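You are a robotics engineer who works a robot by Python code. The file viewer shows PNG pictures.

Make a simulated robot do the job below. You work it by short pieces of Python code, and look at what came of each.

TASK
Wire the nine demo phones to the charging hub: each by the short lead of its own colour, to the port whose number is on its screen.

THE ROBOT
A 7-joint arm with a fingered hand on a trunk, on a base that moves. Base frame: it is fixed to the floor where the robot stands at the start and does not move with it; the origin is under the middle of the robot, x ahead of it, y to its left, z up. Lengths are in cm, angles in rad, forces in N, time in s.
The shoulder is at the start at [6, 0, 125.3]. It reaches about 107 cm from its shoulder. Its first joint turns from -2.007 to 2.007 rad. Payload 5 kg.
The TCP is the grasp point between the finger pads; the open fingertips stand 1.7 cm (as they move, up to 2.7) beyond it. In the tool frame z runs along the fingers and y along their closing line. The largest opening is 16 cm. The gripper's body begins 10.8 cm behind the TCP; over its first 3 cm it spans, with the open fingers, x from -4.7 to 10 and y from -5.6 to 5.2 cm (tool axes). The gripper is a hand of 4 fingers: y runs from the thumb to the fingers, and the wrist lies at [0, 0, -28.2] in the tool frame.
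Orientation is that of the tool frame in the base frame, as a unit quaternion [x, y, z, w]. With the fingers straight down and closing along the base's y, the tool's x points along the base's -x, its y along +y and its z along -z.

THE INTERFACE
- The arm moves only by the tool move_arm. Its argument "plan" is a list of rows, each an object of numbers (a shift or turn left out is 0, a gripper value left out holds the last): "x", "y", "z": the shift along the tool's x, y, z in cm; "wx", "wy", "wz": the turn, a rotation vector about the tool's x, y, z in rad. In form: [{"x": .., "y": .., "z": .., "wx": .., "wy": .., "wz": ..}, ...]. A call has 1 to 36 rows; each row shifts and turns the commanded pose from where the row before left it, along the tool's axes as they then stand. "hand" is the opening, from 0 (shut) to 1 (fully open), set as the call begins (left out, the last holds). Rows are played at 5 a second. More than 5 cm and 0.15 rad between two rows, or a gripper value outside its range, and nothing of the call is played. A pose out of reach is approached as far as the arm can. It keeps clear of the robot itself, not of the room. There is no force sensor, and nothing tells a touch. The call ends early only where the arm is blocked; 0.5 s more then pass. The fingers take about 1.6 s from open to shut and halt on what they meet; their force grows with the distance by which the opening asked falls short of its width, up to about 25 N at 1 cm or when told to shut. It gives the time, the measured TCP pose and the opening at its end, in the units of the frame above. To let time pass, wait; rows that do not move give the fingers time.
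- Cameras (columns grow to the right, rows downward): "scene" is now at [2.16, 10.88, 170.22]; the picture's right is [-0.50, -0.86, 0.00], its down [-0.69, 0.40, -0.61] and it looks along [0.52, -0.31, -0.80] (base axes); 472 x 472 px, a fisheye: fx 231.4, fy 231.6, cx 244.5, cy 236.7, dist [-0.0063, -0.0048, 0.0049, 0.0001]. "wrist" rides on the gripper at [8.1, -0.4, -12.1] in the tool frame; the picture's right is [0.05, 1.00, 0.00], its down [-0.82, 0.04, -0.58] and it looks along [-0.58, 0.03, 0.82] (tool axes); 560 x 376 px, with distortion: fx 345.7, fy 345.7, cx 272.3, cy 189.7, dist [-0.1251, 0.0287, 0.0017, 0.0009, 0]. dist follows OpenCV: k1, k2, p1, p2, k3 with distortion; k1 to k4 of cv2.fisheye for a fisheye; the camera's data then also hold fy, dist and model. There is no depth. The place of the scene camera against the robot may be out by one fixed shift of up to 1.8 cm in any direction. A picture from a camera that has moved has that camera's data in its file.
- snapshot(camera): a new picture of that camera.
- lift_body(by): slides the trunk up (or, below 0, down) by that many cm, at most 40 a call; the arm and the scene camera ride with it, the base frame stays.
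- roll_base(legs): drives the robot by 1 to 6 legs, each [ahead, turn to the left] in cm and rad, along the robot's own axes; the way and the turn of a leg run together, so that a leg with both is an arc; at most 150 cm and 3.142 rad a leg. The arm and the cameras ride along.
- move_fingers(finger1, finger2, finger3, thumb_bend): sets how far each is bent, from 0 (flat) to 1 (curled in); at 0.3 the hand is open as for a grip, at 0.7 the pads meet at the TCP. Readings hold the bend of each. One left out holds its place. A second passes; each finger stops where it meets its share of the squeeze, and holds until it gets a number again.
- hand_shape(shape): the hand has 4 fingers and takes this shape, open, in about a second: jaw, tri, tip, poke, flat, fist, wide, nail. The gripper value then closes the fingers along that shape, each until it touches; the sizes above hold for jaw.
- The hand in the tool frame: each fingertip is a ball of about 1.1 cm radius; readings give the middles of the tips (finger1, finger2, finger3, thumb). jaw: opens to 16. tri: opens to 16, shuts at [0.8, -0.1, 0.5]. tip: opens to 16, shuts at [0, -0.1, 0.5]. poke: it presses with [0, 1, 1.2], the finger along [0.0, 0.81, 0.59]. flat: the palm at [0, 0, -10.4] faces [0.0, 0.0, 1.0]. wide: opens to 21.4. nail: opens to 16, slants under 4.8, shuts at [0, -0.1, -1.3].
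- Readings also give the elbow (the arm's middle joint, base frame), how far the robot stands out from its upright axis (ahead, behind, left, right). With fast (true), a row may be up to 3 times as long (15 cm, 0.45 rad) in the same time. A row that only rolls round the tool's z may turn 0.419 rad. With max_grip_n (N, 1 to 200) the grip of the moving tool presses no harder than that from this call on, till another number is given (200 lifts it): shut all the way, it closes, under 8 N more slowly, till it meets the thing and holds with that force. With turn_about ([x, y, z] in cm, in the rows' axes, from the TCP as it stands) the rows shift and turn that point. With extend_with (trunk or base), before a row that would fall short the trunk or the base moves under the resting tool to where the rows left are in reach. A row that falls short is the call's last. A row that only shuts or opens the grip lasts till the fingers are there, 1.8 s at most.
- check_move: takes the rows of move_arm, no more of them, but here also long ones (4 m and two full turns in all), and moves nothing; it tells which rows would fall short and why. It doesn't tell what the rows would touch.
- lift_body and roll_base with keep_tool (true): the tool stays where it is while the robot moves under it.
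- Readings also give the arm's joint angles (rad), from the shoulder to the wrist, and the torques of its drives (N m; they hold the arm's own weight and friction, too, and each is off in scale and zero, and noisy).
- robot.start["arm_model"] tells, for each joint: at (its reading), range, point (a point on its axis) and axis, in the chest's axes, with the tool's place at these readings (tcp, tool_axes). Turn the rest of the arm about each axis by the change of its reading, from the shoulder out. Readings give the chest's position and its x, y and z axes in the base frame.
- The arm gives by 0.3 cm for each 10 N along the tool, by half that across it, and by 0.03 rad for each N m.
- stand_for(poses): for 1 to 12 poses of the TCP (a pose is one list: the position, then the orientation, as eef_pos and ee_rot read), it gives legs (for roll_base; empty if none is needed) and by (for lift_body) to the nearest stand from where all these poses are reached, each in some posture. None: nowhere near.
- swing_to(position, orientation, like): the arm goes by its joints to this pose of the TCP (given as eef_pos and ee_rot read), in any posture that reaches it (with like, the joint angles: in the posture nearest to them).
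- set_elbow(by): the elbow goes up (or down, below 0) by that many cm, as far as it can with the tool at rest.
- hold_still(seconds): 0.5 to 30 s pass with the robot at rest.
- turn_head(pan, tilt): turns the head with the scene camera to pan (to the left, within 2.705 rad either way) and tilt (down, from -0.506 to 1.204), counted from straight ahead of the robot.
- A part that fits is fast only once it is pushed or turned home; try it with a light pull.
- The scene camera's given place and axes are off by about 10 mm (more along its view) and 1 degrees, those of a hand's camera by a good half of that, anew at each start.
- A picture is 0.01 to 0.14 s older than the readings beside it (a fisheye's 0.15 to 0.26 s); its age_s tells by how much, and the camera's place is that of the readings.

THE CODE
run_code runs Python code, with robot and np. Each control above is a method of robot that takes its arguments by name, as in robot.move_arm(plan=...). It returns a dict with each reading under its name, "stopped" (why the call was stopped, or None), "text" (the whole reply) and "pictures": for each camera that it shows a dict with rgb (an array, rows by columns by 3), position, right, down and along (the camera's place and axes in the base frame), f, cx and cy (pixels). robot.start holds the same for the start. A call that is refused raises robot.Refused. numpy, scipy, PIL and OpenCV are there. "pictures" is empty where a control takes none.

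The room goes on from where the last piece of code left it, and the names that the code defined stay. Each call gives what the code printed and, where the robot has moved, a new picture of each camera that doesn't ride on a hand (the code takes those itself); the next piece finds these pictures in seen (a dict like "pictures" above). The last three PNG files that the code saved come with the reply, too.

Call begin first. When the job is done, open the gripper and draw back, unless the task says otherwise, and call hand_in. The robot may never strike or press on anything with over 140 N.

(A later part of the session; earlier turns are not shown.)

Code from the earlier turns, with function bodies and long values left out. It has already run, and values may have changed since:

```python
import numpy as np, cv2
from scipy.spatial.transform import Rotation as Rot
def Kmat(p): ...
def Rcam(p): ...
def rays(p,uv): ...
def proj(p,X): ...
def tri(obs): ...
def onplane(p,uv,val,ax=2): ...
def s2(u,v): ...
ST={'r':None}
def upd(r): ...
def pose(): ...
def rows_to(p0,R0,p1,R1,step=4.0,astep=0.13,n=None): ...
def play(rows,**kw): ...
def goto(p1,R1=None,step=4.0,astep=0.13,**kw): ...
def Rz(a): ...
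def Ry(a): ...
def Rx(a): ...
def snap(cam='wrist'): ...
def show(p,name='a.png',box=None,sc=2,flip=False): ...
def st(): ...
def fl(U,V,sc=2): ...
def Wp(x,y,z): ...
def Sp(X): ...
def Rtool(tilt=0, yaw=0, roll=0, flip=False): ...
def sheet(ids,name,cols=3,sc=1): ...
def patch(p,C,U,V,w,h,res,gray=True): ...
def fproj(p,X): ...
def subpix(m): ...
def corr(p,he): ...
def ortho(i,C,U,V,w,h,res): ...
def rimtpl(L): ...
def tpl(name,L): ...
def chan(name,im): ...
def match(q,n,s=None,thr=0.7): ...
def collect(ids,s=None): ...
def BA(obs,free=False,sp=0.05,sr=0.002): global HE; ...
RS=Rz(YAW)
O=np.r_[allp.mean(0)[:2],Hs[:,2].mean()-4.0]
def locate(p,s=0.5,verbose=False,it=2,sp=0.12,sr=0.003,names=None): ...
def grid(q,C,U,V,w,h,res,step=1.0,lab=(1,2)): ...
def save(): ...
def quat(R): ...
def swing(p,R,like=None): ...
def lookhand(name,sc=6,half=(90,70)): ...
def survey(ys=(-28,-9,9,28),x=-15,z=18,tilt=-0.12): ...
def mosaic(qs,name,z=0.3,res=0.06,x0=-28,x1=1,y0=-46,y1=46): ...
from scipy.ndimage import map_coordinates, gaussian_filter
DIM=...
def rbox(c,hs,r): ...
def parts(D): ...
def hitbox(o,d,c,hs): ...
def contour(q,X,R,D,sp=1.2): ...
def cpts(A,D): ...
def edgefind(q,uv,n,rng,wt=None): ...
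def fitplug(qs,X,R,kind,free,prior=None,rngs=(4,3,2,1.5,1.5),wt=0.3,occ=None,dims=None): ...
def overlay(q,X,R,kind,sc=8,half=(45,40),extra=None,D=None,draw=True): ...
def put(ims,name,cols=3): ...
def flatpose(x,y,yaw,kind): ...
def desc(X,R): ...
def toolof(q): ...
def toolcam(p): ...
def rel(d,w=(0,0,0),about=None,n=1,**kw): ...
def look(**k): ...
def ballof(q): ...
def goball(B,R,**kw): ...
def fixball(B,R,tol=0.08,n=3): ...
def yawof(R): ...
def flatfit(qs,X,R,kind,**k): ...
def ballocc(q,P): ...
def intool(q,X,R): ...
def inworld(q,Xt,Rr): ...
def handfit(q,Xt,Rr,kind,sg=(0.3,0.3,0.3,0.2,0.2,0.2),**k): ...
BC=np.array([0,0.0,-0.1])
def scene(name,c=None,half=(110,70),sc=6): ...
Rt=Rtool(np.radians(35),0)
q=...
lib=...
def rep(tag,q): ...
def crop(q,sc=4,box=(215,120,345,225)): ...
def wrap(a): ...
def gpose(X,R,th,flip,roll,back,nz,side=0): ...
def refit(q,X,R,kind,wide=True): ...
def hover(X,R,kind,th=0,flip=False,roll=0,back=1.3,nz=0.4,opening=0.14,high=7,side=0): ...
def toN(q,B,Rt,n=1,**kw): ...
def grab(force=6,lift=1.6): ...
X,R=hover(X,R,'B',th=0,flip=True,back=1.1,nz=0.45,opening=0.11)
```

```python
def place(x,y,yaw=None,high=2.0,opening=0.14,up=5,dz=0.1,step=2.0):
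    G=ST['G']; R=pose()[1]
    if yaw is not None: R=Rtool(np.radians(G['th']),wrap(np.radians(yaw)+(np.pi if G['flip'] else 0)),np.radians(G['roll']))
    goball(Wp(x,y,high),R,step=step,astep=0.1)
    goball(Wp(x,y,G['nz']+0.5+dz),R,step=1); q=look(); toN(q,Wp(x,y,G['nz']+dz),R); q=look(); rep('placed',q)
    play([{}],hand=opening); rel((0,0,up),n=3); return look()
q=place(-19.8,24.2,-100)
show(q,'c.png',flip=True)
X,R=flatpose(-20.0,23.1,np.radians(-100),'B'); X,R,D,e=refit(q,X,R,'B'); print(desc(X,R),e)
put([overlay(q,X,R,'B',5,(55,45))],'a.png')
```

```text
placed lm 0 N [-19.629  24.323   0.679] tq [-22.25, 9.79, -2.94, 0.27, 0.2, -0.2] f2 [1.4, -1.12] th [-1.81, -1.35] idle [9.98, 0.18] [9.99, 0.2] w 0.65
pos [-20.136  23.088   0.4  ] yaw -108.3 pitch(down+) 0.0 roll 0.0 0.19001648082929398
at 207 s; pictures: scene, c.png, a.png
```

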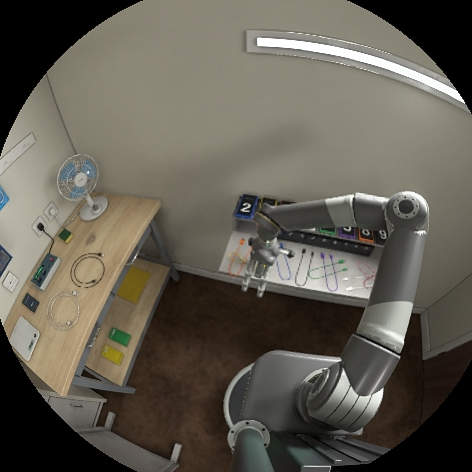

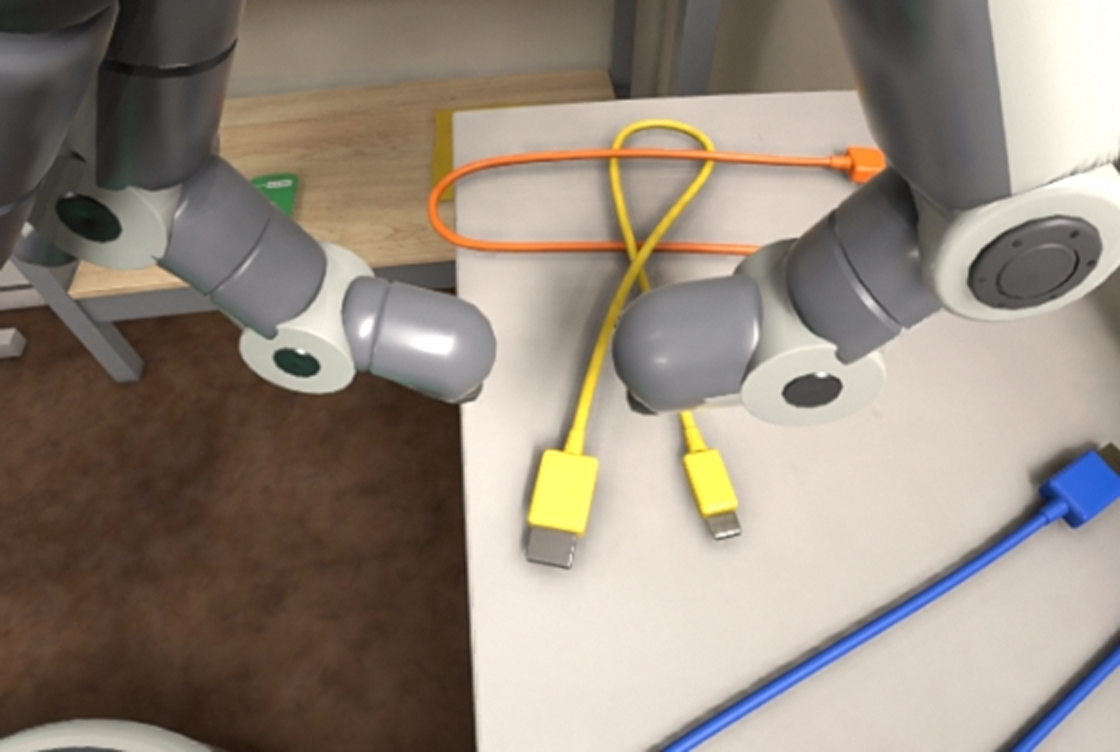

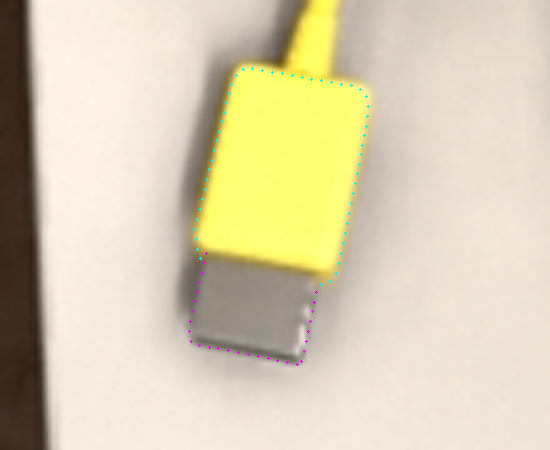

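```python
goball(Wp(-20,22,12),Rtool(0,0)); goball(Wp(-20,23,10),Rtool(0.1,-1.2))
X,R=hover(X,R,'B',th=29,roll=3.8,back=1.6,nz=0.45,opening=0.13)
st()
```

```text
far  pos [-20.159  22.595   0.4  ] yaw -109.4 pitch(down+) 0.0 roll 0.0 0.23
near pos [-20.324  22.555   0.4  ] yaw -108.3 pitch(down+) 0.0 roll 0.0 0.17
hover lm 0 N [-19.822  24.052   0.774] tq [-27.96, 7.03, -4.92, -0.18, 0.63, -0.04] f2 [2.07, -1.2] th [-2.36, -1.42] idle [12.13, -1.15] [12.23, -1.34] w 2.06
{'clock': 215.2, 'eef_pos': [64.95, 8.1, 85.81], 'gripper_width': 2.06, 'bend': [0.03, 0.7, 0.02, 0.55], 'joint angles': [-0.108, 1.257, 0.768, 1.475, -1.587, 1.641, 1.155], 'elbow': [53.69, -5.85, 134.36]}
at 215 s; pictures: scene, a.png, b.png
```

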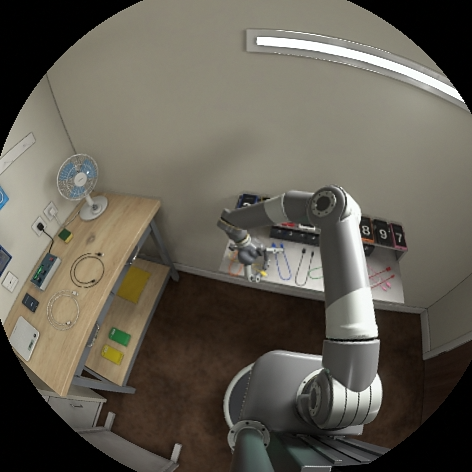

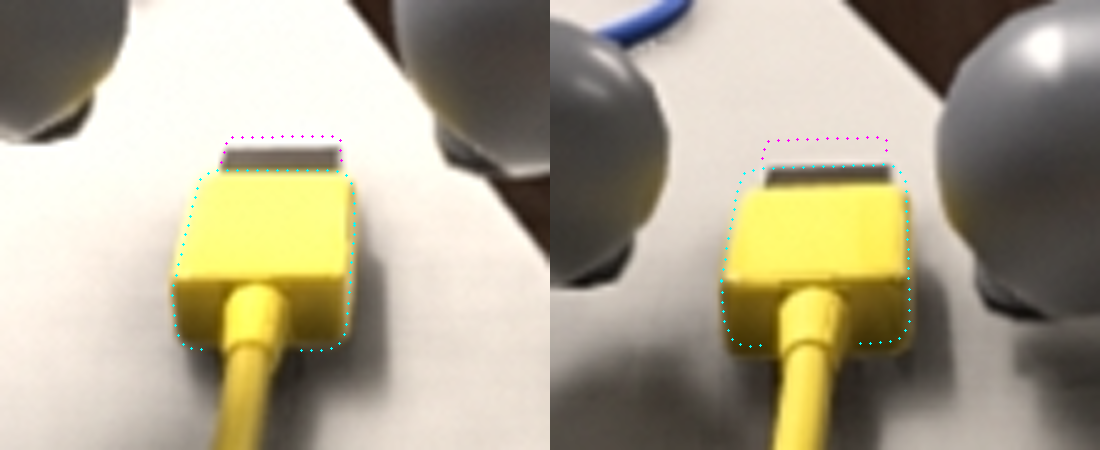

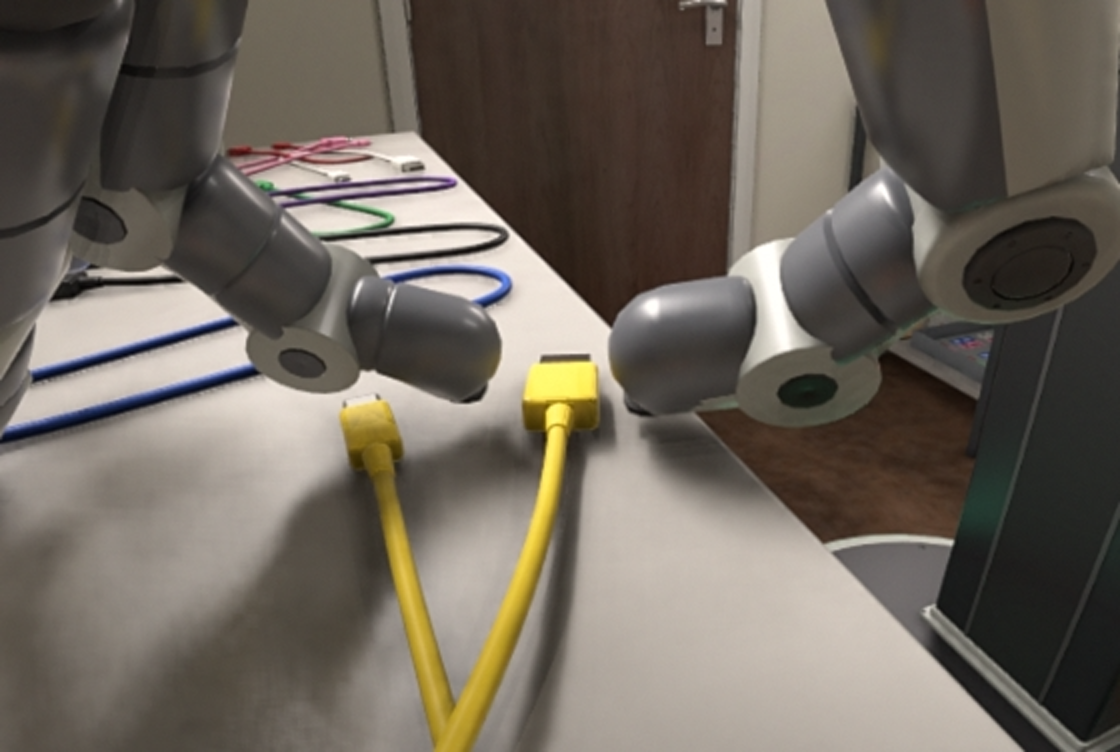

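```python
lib='''
def level(R): return RS@Rz(yawof(R))
def refit(q,X,R,kind,wide=True,along=1.0):
    qs=q if isinstance(q,list) else [q]
    best=None
    for dx,dy in ([(0,0),(.25,0),(-.25,0),(0,.25),(0,-.25)] if wide else [(0,0),(0,0.1),(0,-0.1)]):
        for pt in (0,0.08):
            X0=X+level(R)@np.array([dx*min(1,along),dy,0])
            Xn,Rn,D,e=fitplug(qs,X0,level(R)@Ry(pt),kind,[along,1,0.03,0.02,0.12,.5],occ=ballocc,rngs=(5,3,2,1.5) if wide else (3,2,1.5))
            s=np.mean([score(q_,Xn,Rn,kind) for q_ in qs])
            if best is None or s>best[3]: best=(Xn,Rn,D,s)
    return best
def score(q,X,R,kind):
    D=DIM[kind];A=contour(q,X,R,D);P=X+cpts(A,D)@R.T;uv=fproj(q,P);n=A[:,4:6];im=q['rgb'].astype(float)
    f=lambda p:np.stack([map_coordinates(im[...,c],[p[:,1],p[:,0]],order=1,mode='nearest') for c in range(3)],-1)
    g=f(uv+0.8*n)-f(uv-0.8*n);lum=g.mean(-1,keepdims=True)
    G=np.sqrt(3*lum[:,0]**2*0.6+4*((g-lum)**2).sum(-1));w=ballocc(q,P)
    return float((np.sqrt(G)*w).sum()/(w.sum()+5))
def gpose(X,R,th,flip,roll,back,nz,side=0):
    Rt=Rtool(np.radians(th),wrap(yawof(R)+(np.pi if flip else 0)),np.radians(roll))
    B=X+level(R)@np.array([-back,side,0]); B[2]=O[2]+nz
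    return B,Rt
def hover(X,R,kind,th=0,flip=False,roll=0,back=1.3,nz=0.45,opening=0.13,high=7,side=0,along=1.0):
    G=ST['G']=dict(kind=kind,th=th,flip=flip,roll=roll,back=back,nz=nz,side=side)
    B,Rt=gpose(X,R,th,flip,roll,back,nz,side)
    goball(B+[0,0,high],Rt,hand=opening)
    q1=look(); X,R,D,e=refit(q1,X,R,kind,along=along); print('far ',desc(X,R),round(e,2))
    o1=overlay(q1,X,R,kind,5,(55,45))
    B,Rt=gpose(X,R,th,flip,roll,back,nz,side)
    toN(q1,B+[0,0,0.8],Rt,n=3); q2=look(); X,R,D,e=refit(q2,X,R,kind,False,along=0.08 if th>15 else 0.3); print('near',desc(X,R),round(e,2))
    G['X'],G['R']=X,R; rep('hover',q2)
    put([o1,overlay(q2,X,R,kind,5,(55,45))],'a.png'); show(q2,'b.png',flip=True)
    return X,R
'''
open('lib6.py','w').write(lib); exec(lib)
X,R=flatpose(-20.1,23.05,np.radians(-108.3),'B')
X,R,D,e=refit(ST['q'],X,R,'B',False,along=0.08); print(desc(X,R),e)
put([overlay(ST['q'],X,R,'B',7,(55,45))],'a.png')
ST['G'].update(X=X,R=R,nz=0.5)
grab(6)
```

```text
pos [-20.223  22.949   0.362] yaw -108.3 pitch(down+) 4.9 roll -0.5 9.42526627531379
down lm 0 N [-19.559  24.477   0.646] tq [-28.25, 6.8, -5.33, 0.04, 0.78, -0.16] f2 [2.07, -1.2] th [-2.36, -1.42] idle [12.34, -1.3] [12.23, -1.34] w 2.06
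shut lm 0 N [-19.545  24.459   0.652] tq [-27.69, 7.03, -4.32, 0.15, 0.66, -0.12] f2 [1.32, -1.12] th [-1.72, -1.42] idle [12.22, -1.11] [12.02, -0.99] w 0.77
lift lm 0 N [-19.525  24.493   2.304] tq [-27.44, 6.68, -5.59, 0.01, 0.83, -0.14] f2 [1.32, -1.12] th [-1.72, -1.42] idle [10.28, 0.08] [10.71, -0.14] w 0.76
at 218 s; pictures: scene, a.png, c.png, b.png
```

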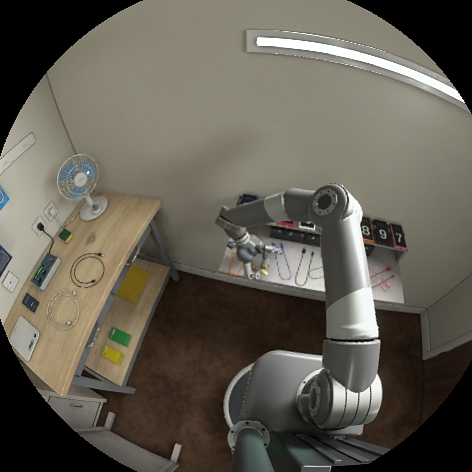

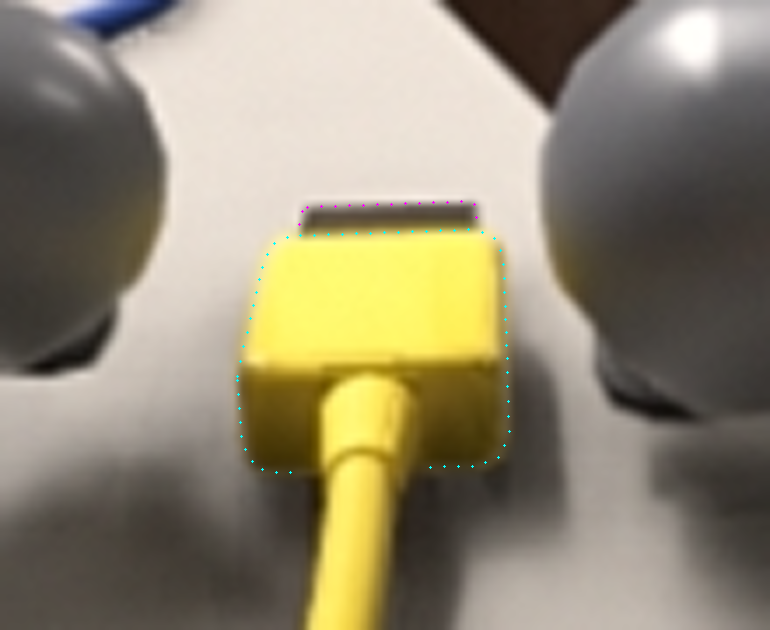

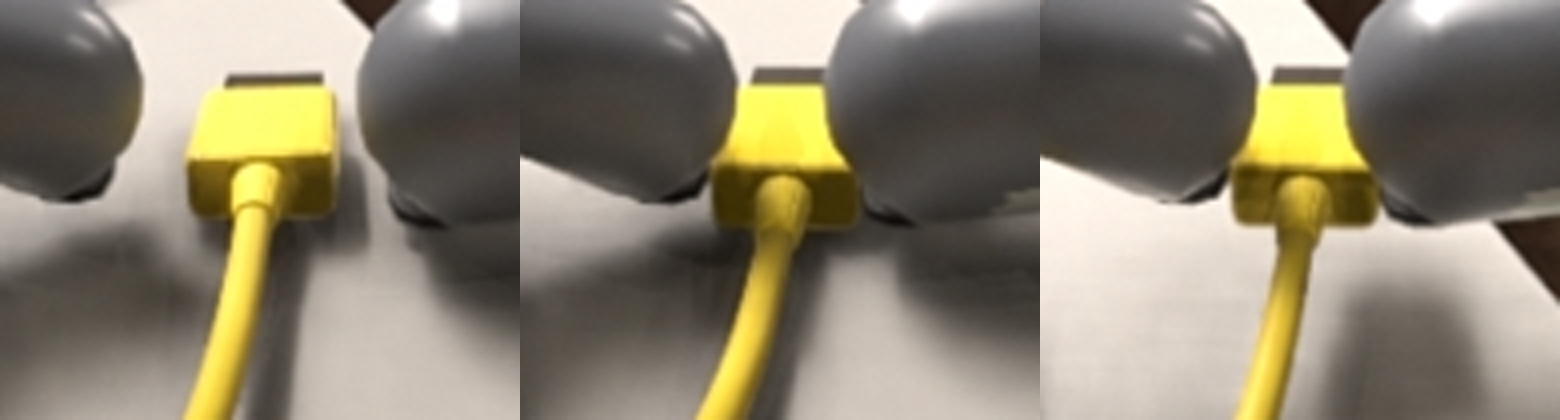

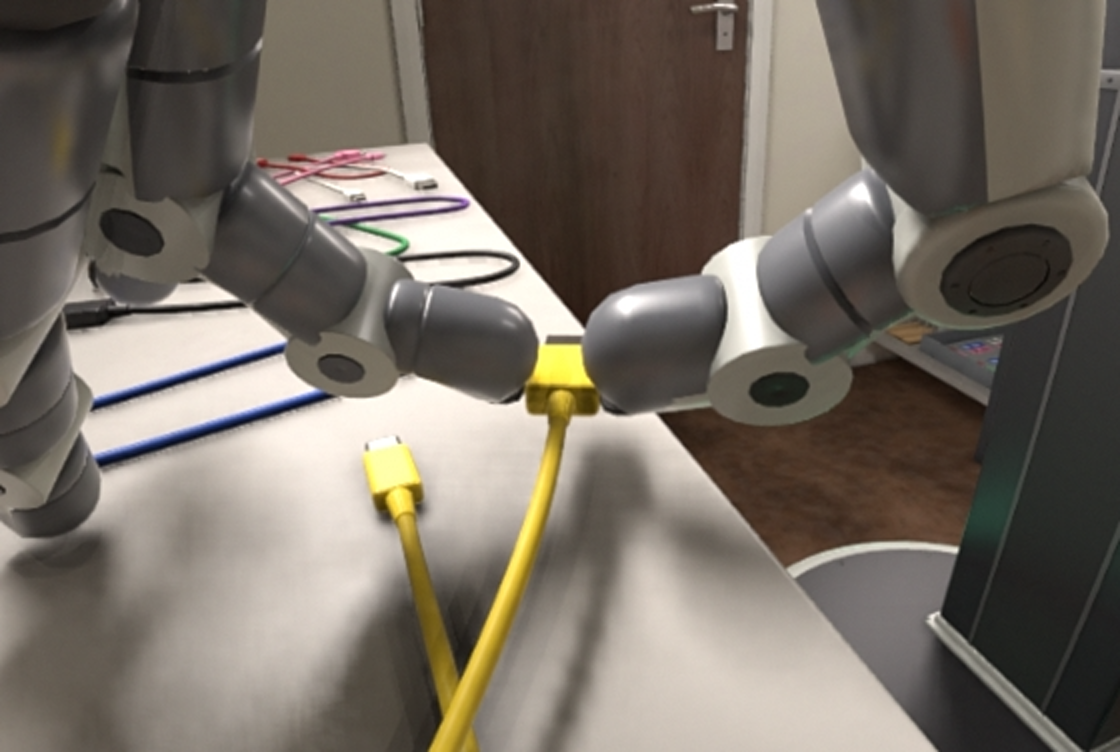

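```python
lib='''
def intool(q,X,R):
    t,Rt_=toolof(q); return Rt_.T@(X-t),Rt_.T@R
def inworld(q,Xt,Rr):
    t,Rt_=toolof(q); return t+Rt_@Xt,Rt_@Rr
def handfit(q,Xt,Rr,kind,wide=True,sx=0.08):
    X,R=inworld(q,Xt,Rr); best=None
    starts=[(0,0,0)]+([(dy,dz,pt) for dy in(-.15,0,.15) for dz in(-.1,0.05) for pt in(-.08,0,.05)] if wide else [])
    for dy,dz,pt in starts:
        Xn,Rn,D,e=fitplug([q],X+R@np.array([0,dy,dz]),R@Ry(pt),kind,[sx,.3,.3,.2,.2,.2],occ=ballocc,rngs=(3,2,1.5,1.5) if wide else (2,1.5,1.5))
        s=score(q,Xn,Rn,kind)
        if best is None or s>best[2]: best=(Xn,Rn,s)
    X,R,s=best
    return (*intool(q,X,R),X,R,s)
def hdesc(Xt,Rr):
    R=np.diag([-1.,1,-1])@Rr; a=Rot.from_matrix(R).as_euler('YZX',degrees=True)
    return 'in tool %s tilt %.1f yaw %.1f roll %.1f'%(Xt,*a)
def firstfit():
    G=ST['G']; q0,q1,q2=G['q']; k=G['kind']
    X,R,D,e=refit(q0,G['X'],G['R'],k,False,along=0.05)
    Xt,Rr=intool(q0,X,R); print('before',hdesc(Xt,Rr))
    Xt[1]=-0.1
    o=[overlay(q0,X,R,k,7,(36,40))]
    for q in (q1,q2):
        Xt,Rr,X,R,s=handfit(q,Xt,Rr,k); print(hdesc(Xt,Rr),'|',desc(X,R),round(s,2)); o.append(overlay(q,X,R,k,7,(36,40)))
    G['Xt'],G['Rr']=Xt,Rr; put(o,'a.png')
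'''
open('lib7.py','w').write(lib); exec(lib)
firstfit()
```

```text
before in tool [-1.349 -0.032  0.899] tilt 34.3 yaw 0.1 roll -4.1
in tool [-1.213 -0.138  0.654] tilt 30.9 yaw -1.1 roll -2.8 | pos [-20.125  23.148   0.575] yaw -109.6 pitch(down+) 1.8 roll 1.1 8.74
in tool [-1.209 -0.138  0.658] tilt 30.5 yaw -1.2 roll -2.3 | pos [-20.105  23.184   2.22 ] yaw -109.8 pitch(down+) 1.5 roll 1.5 10.63
at 218 s; pictures: a.png
```

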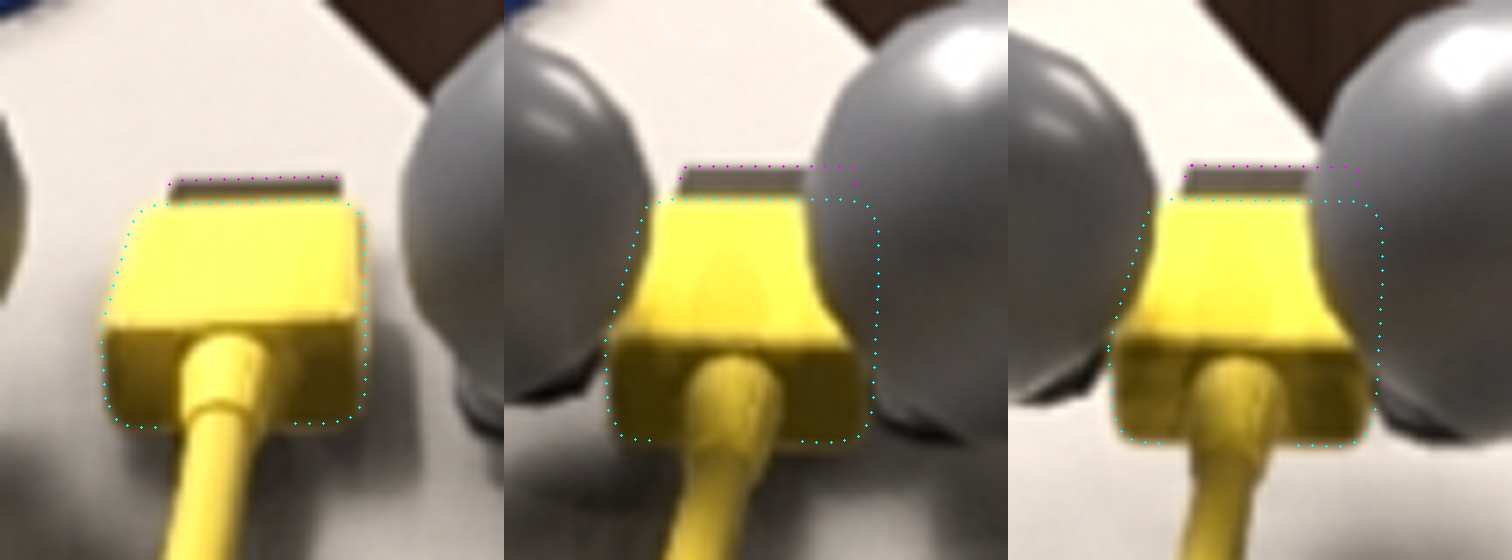

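```python
lib='''
def toolfor(X,R):
    G=ST['G']; Rt=R@G['Rr'].T; return X-Rt@G['Xt'],Rt
def goplug(x,y,z,yaw=0,pitch=0,**kw):
    return goto(*toolfor(Wp(x,y,z),RS@Rz(np.radians(yaw))@Ry(np.radians(pitch))),**kw)
def plugnow(q): return inworld(q,ST['G']['Xt'],ST['G']['Rr'])
def tipnow(q):
    X,R=plugnow(q); return X+R[:,0]*DIM[ST['G']['kind']]['l'],R
def portrect(y,z,kind):
    w,h=(1.3,0.55) if kind=='B' else (0.92,0.37)
    return np.array([Wp(0,y+a*w/2,z+b*h/2) for a,b in((1,1),(1,-1),(-1,-1),(-1,1))])
def track(q,update=True,wide=False):
    G=ST['G']; Xt,Rr,X,R,s=handfit(q,G['Xt'],G['Rr'],G['kind'],wide=wide,sx=0.02)
    l=DIM[G['kind']]['l']; d=G['Rr'].T@(Xt+Rr[:,0]*l-G['Xt']-G['Rr'][:,0]*l)
    print('  track',hdesc(Xt,Rr),'tip shift',d,round(s,2))
    if update: G['Xt'],G['Rr']=Xt,Rr
def ov(q,sc=7,half=(36,40),**k):
    G=ST['G']; X,R=plugnow(q); return overlay(q,X,R,G['kind'],sc,half,extra=[portrect(*G['port'],G['kind'])] if 'port' in G else None,**k)
'''
open('lib8.py','w').write(lib); exec(lib)
G=ST['G']; G['port']=(20.8,4.0)
play([{}],hand=0.0,max_grip_n=10)
goplug(-17,21,5,-90,step=2)
upd(robot.move_fingers(finger1=0.0,finger3=1.0)); upd(robot.hold_still(seconds=1)); q=look(); rep('curl',q); track(q); o=[ov(q)]
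goplug(-10,20.8,5,-30,step=2,astep=0.1)
goplug(-4,20.8,4,0,step=2,astep=0.1); q=look(verbose=True); rep('at',q); track(q,False); o.append(ov(q))
print(desc(*tipnow(q)))
put(o,'a.png'); show(q,'b.png',flip=True)
```

```text
curl lm 4 N [-17.211  22.329   5.035] tq [-26.83, 6.65, -5.55, -0.26, 0.63, -0.1] f2 [1.44, -1.21] th [-1.8, -1.28] idle [12.0, -1.04] [6.97, 1.27] w 12.59
  track in tool [-1.203 -0.124  0.674] tilt 30.0 yaw -1.4 roll -2.9 tip shift [ 0.003  0.01  -0.009] 7.73
loc 118 2 ['N0', 'P2'] [ 0.013 -0.034  0.007] [0.319 0.511 0.776] rms 0.01
at lm 2 N [-5.392 20.869  4.1  ] tq [-24.64, 6.63, -5.28, -0.54, 0.18, -0.08] f2 [1.44, -1.21] th [-1.8, -1.28] idle [12.0, -1.04] [6.97, 1.27] w 12.59
  track in tool [-1.214 -0.107  0.656] tilt 28.5 yaw -1.1 roll -1.7 tip shift [-0.     0.021  0.046] 8.46
pos [-3.05  20.796  4.035] yaw 0.3 pitch(down+) -0.2 roll 0.4
at 226 s; pictures: scene, a.png, b.png
```

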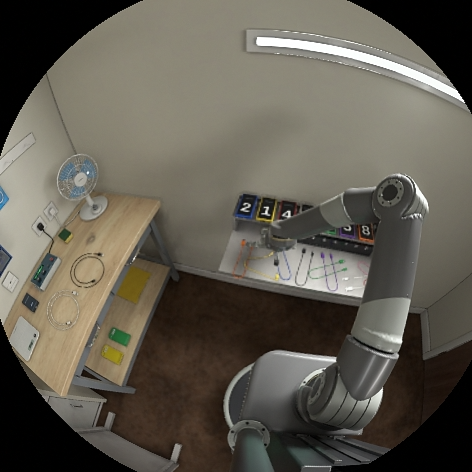

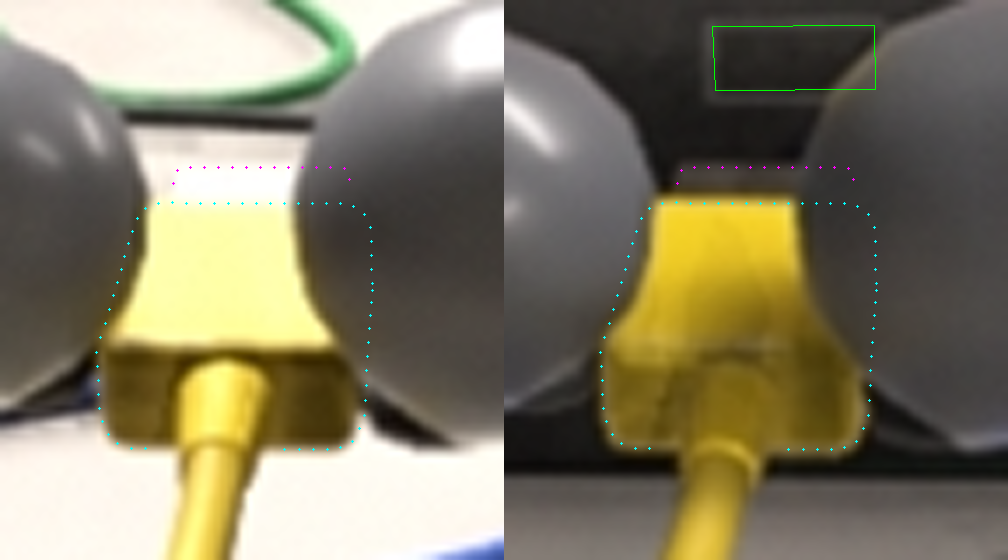

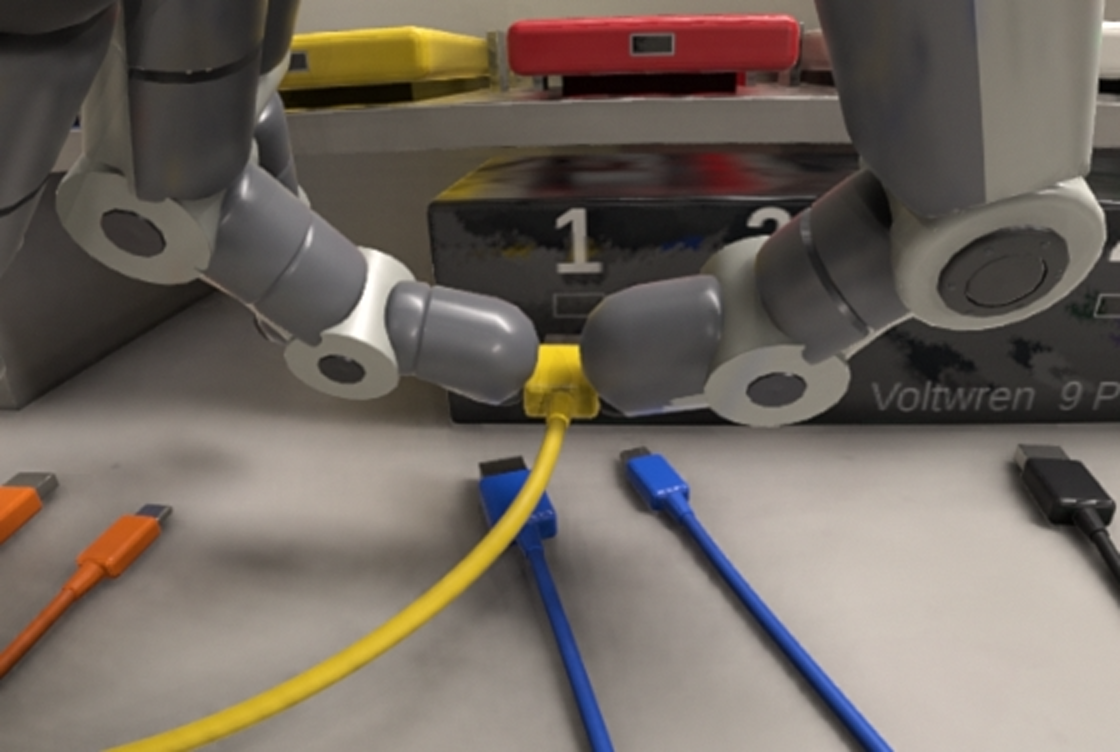

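```python
def curl(target=1.0,n=6,**other):
    for i in range(n):
        r=upd(robot.move_fingers(finger3=target,**other)); print('  curl',r['bend'],r['fingertips'][2],r['clock'])
        if r['bend'][2]>0.88: break
curl(); q=look(verbose=True); rep('curl',q); track(q,False); o=[ov(q)]
show(q,'b.png',flip=True); put(o,'a.png')
```

```text
curl [0.0, 0.73, 0.48, 0.59] [-2.97, 5.1, 1.42] 227.5
  curl [0.0, 0.73, 0.58, 0.59] [-3.02, 3.05, 1.24] 228.6
  curl [0.0, 0.75, 0.69, 0.57] [-2.95, 1.11, 0.84] 229.7
  curl [0.0, 0.75, 0.71, 0.57] [-3.06, 0.84, 0.65] 230.7
  curl [0.0, 0.76, 0.71, 0.57] [-3.0, 0.73, 0.57] 231.6
  curl [0.0, 0.76, 0.71, 0.56] [-3.04, 0.64, 0.59] 232.5
loc 119 1 ['P2'] [-0.052 -0.015  0.002] [ 0.167 -0.497  0.258] rms 0.00
curl lm 1 N [-5.325 20.849  4.102] tq [-24.28, 6.65, -5.39, -0.47, 0.1, -0.14] f2 [0.8, -1.42] th [-1.56, -1.34] idle [12.59, -1.59] [0.64, 0.59] w 13.07
  track in tool [-1.175 -0.139  0.722] tilt 33.2 yaw -0.6 roll -4.1 tip shift [-0.001  0.004 -0.107] 2.2
at 233 s; pictures: scene, b.png, a.png
```

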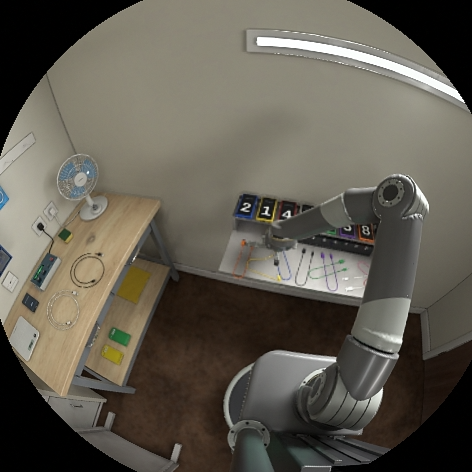

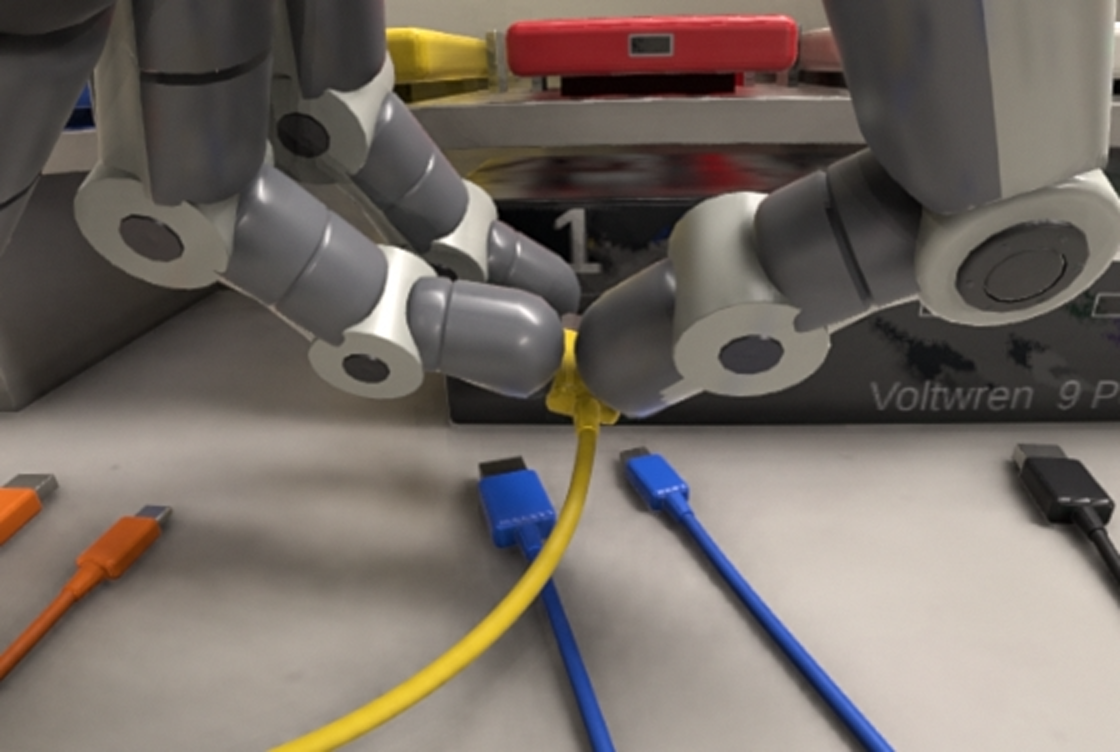

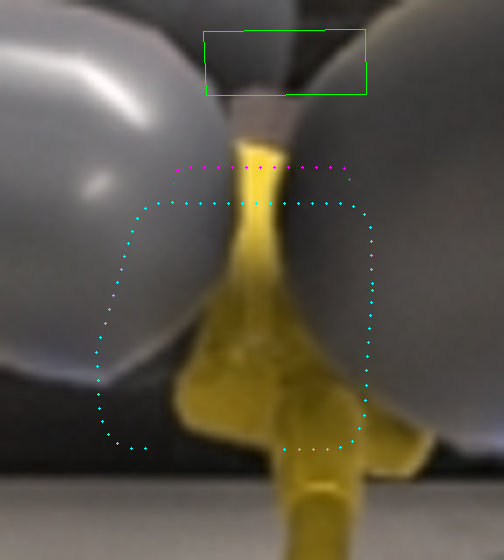

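```python
goball(Wp(-9,24,5),Rtool(0.35,-0.6),step=2,astep=0.1)
goball(Wp(-12.5,25.5,3.0),Rtool(0.12,-1.0),step=2,astep=0.1); q=look(); rep('over',q); show(q,'a.png',flip=True)
goball(Wp(-12.5,25.5,1.7),Rtool(0.12,-1.0),step=1); q=look(); rep('low',q)
play([{}],hand=0.14); rel((-1,0,7),n=3); q=look(); show(q,'b.png',flip=True)
goball(Wp(-14,20,14),Rtool(0.2,0))
upd(robot.hand_shape(shape='nail')); r=play([{}],hand=0.12,max_grip_n=200); print(r['fingertips'],r['bend'])
curl()
r=play([{'x':0.01}],max_grip_n=6); print('set',r['fingertips'],r['bend'],r['shape'])
for i in range(2):
    r=upd(robot.move_fingers(finger2=1.0,thumb_bend=1.0)); print(r['fingertips'],r['bend'])
show(look(),'c.png',flip=True)
```

```text
over lm 0 N [-12.467  25.658   3.23 ] tq [-25.7, 8.11, -5.99, -0.06, -0.03, -0.2] f2 [0.8, -1.42] th [-1.56, -1.34] idle [12.59, -1.59] [0.64, 0.59] w 13.09
low lm 0 N [-12.459  25.499   1.589] tq [-26.56, 8.08, -5.21, -0.14, -0.02, -0.15] f2 [0.8, -1.42] th [-1.56, -1.34] idle [12.59, -1.59] [0.64, 0.59] w 13.09
[[2.98, 12.44, -1.43], [0.03, 1.74, -1.28], [-3.01, 12.28, -1.46], [-0.08, -2.3, -1.52]] [0.02, 0.72, 0.03, 0.55]
  curl [0.04, 0.71, 0.37, 0.56] [-2.93, 7.15, 1.51] 247.3
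  curl [0.04, 0.71, 0.58, 0.94] [-2.97, 2.53, 1.91] 248.6
  curl [0.04, 0.71, 0.71, 0.52] [-2.98, 0.31, 1.25] 249.9
  curl [0.04, 0.71, 0.78, 0.52] [-3.05, -1.14, 0.08] 251.2
  curl [0.04, 0.71, 0.85, 0.52] [-3.01, -2.04, -1.54] 252.5
  curl [0.04, 0.71, 0.93, 0.52] [-2.98, -2.54, -3.45] 253.8
set [[3.02, 11.99, -1.12], [0.02, 2.08, -1.19], [-3.05, -2.65, -3.84], [-0.01, -2.18, -1.45]] [0.04, 0.71, 0.94, 0.52] fingers
[[3.02, 11.99, -1.12], [0.01, 1.01, -1.71], [-3.02, -2.68, -4.6], [0.04, -1.16, -1.37]] [0.04, 0.76, 0.97, 0.65]
[[3.02, 11.99, -1.12], [0.04, 1.31, -1.58], [-3.11, -2.67, -4.88], [0.06, -0.65, -1.4]] [0.04, 0.74, 0.99, 0.68]
at 257 s; pictures: scene, a.png, b.png, c.png
```

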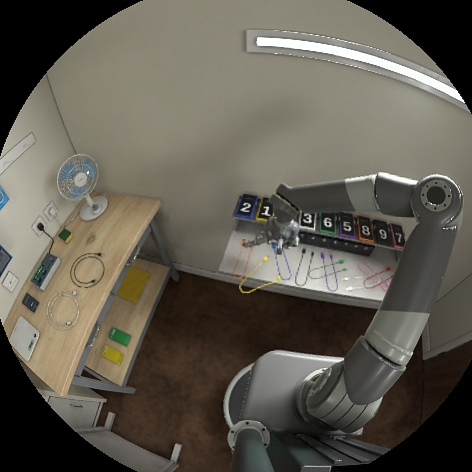

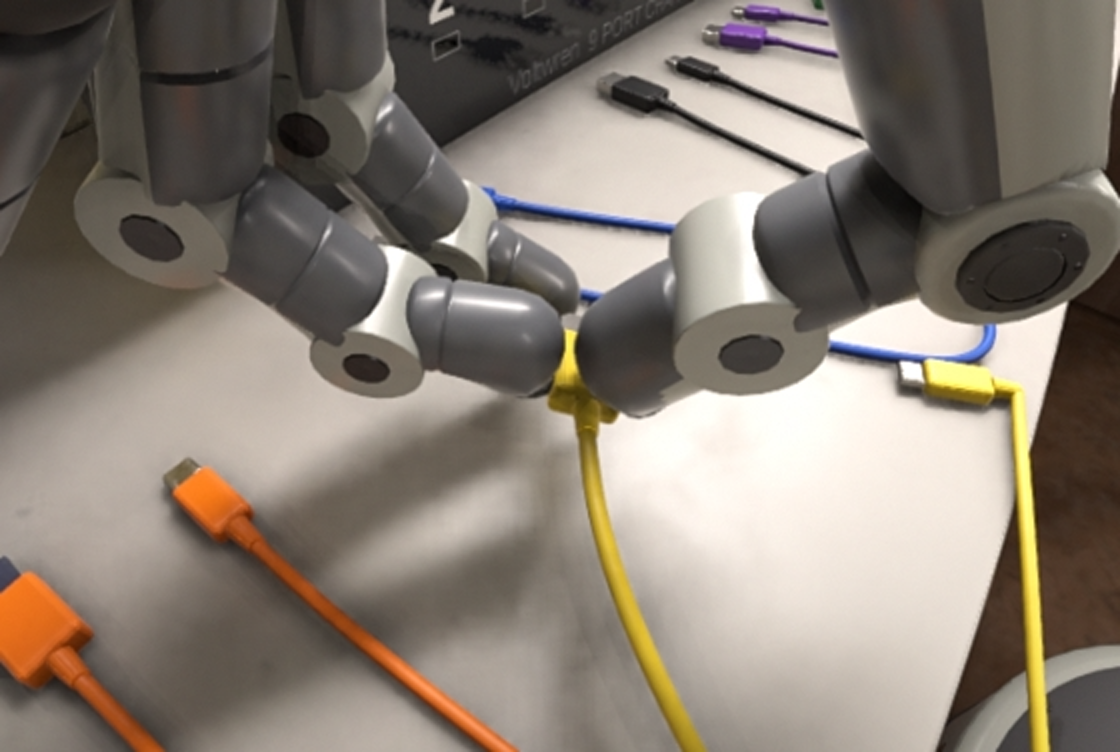

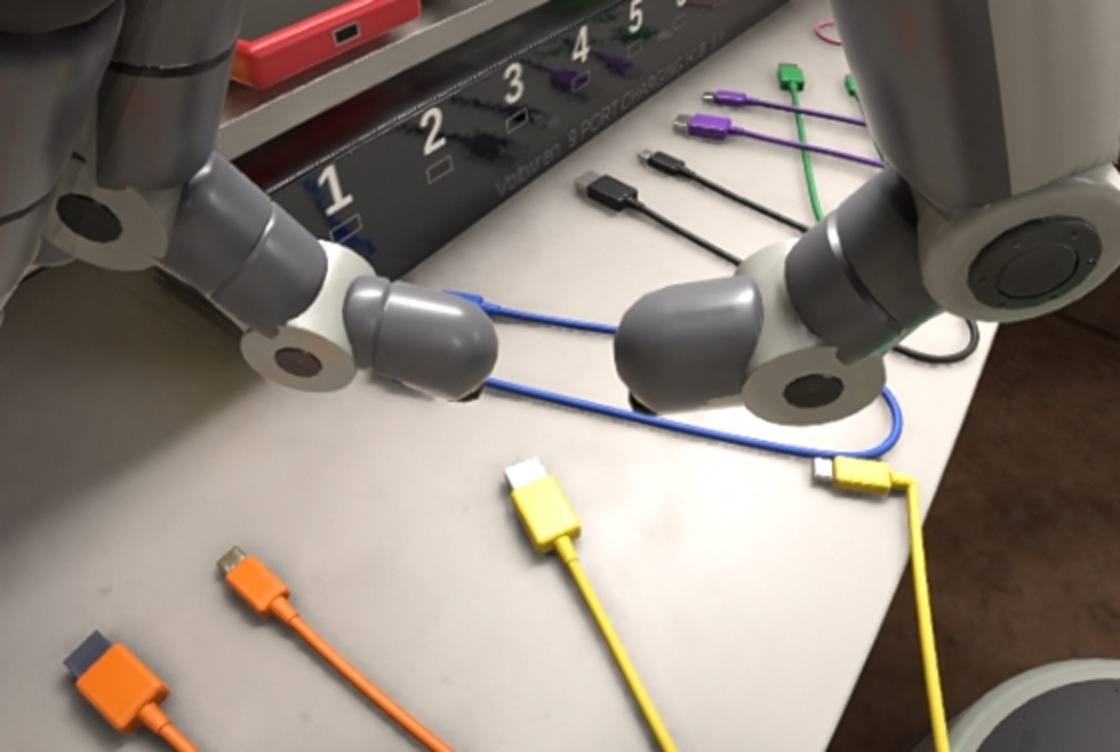

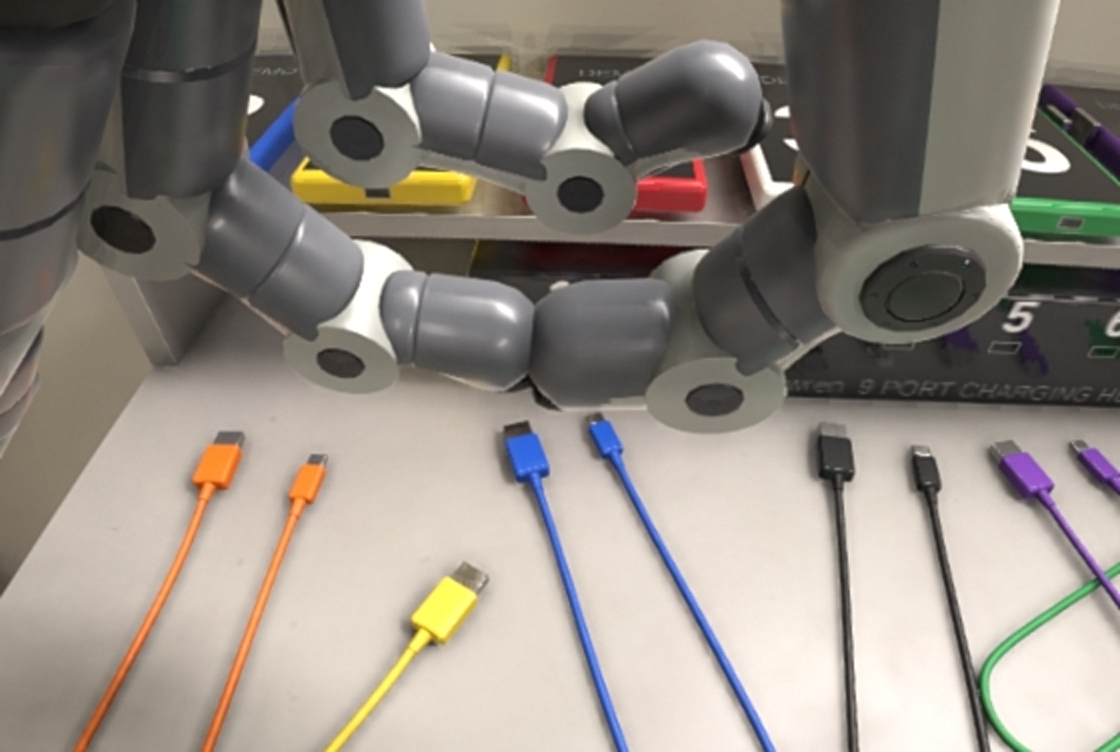

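```python
upd(robot.hand_shape(shape='wide'))
goball(Wp(-24,24,20),Rtool(-0.15,0)); q=look(); show(q,'a.png',flip=True)
scene('c.png',Wp(-18,20,0),half=(60,40),sc=10);
```

```text
goto err [ 0.32 -0.29 -0.08] 0.008
at 259 s; pictures: scene, a.png, c.png
```

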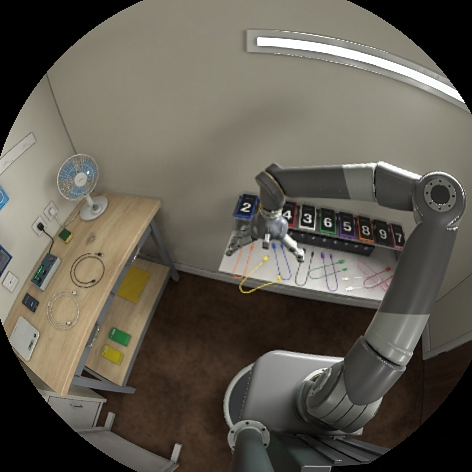

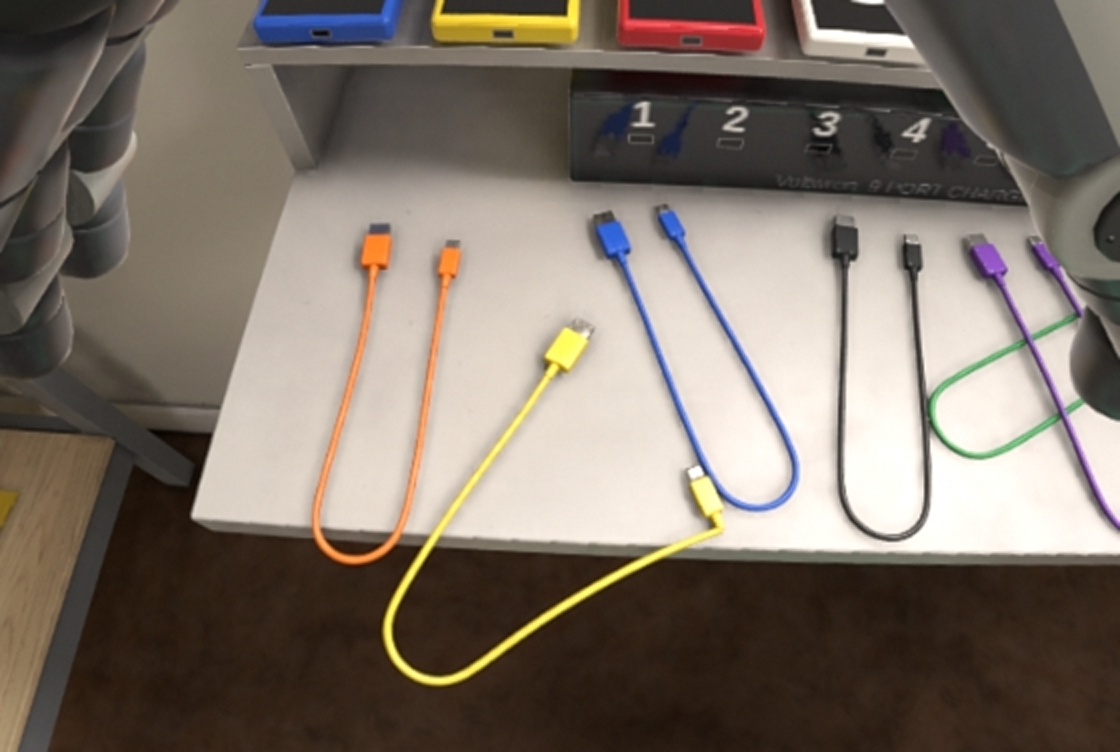

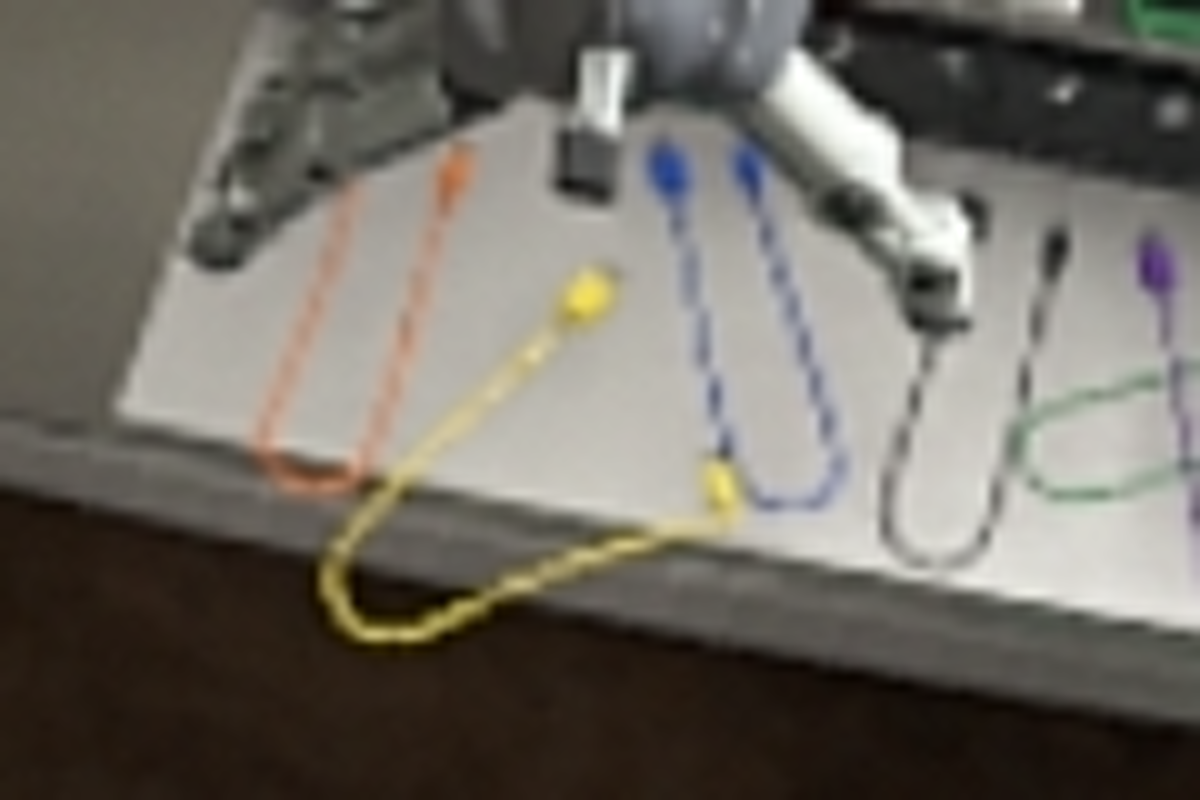

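```python
upd(robot.hand_shape(shape='nail'))
X,R=flatpose(-3.7,23.0,np.radians(26),'B')
goball(Wp(-10,20,12),Rtool(0.25,0.3),hand=0.13)
X,R=hover(X,R,'B',th=15,roll=1.0,back=1.3,nz=0.5)
grab(6)
```

```text
far  pos [-3.379 22.643  0.057] yaw 20.8 pitch(down+) -1.9 roll 0.3 8.69
near pos [-3.379 22.632  0.196] yaw 20.6 pitch(down+) -0.6 roll -0.3 8.3
hover lm 2 N [-4.676 22.438  1.411] tq [-26.03, 9.25, -5.3, -0.06, -0.45, -0.16] f2 [2.07, -1.22] th [-2.35, -1.44] idle [12.38, -1.46] [11.85, -0.97] w 2.11
down lm 1 N [-4.553 22.295  0.433] tq [-25.55, 9.07, -4.78, 0.01, -0.36, -0.15] f2 [2.07, -1.22] th [-2.35, -1.44] idle [12.38, -1.46] [11.95, -0.97] w 2.11
shut lm 0 N [-4.786 22.364  0.547] tq [-24.98, 7.83, -5.09, -0.4, -0.03, -0.29] f2 [1.31, -1.2] th [-1.81, -1.39] idle [11.83, -0.89] [11.13, -0.39] w 0.68
lift lm 1 N [-4.839 22.233  2.034] tq [-25.42, 9.32, -5.24, -0.09, -0.22, -0.19] f2 [1.31, -1.2] th [-1.81, -1.39] idle [10.5, -0.03] [9.44, 0.46] w 0.68
at 268 s; pictures: scene, a.png, c.png, b.png
```

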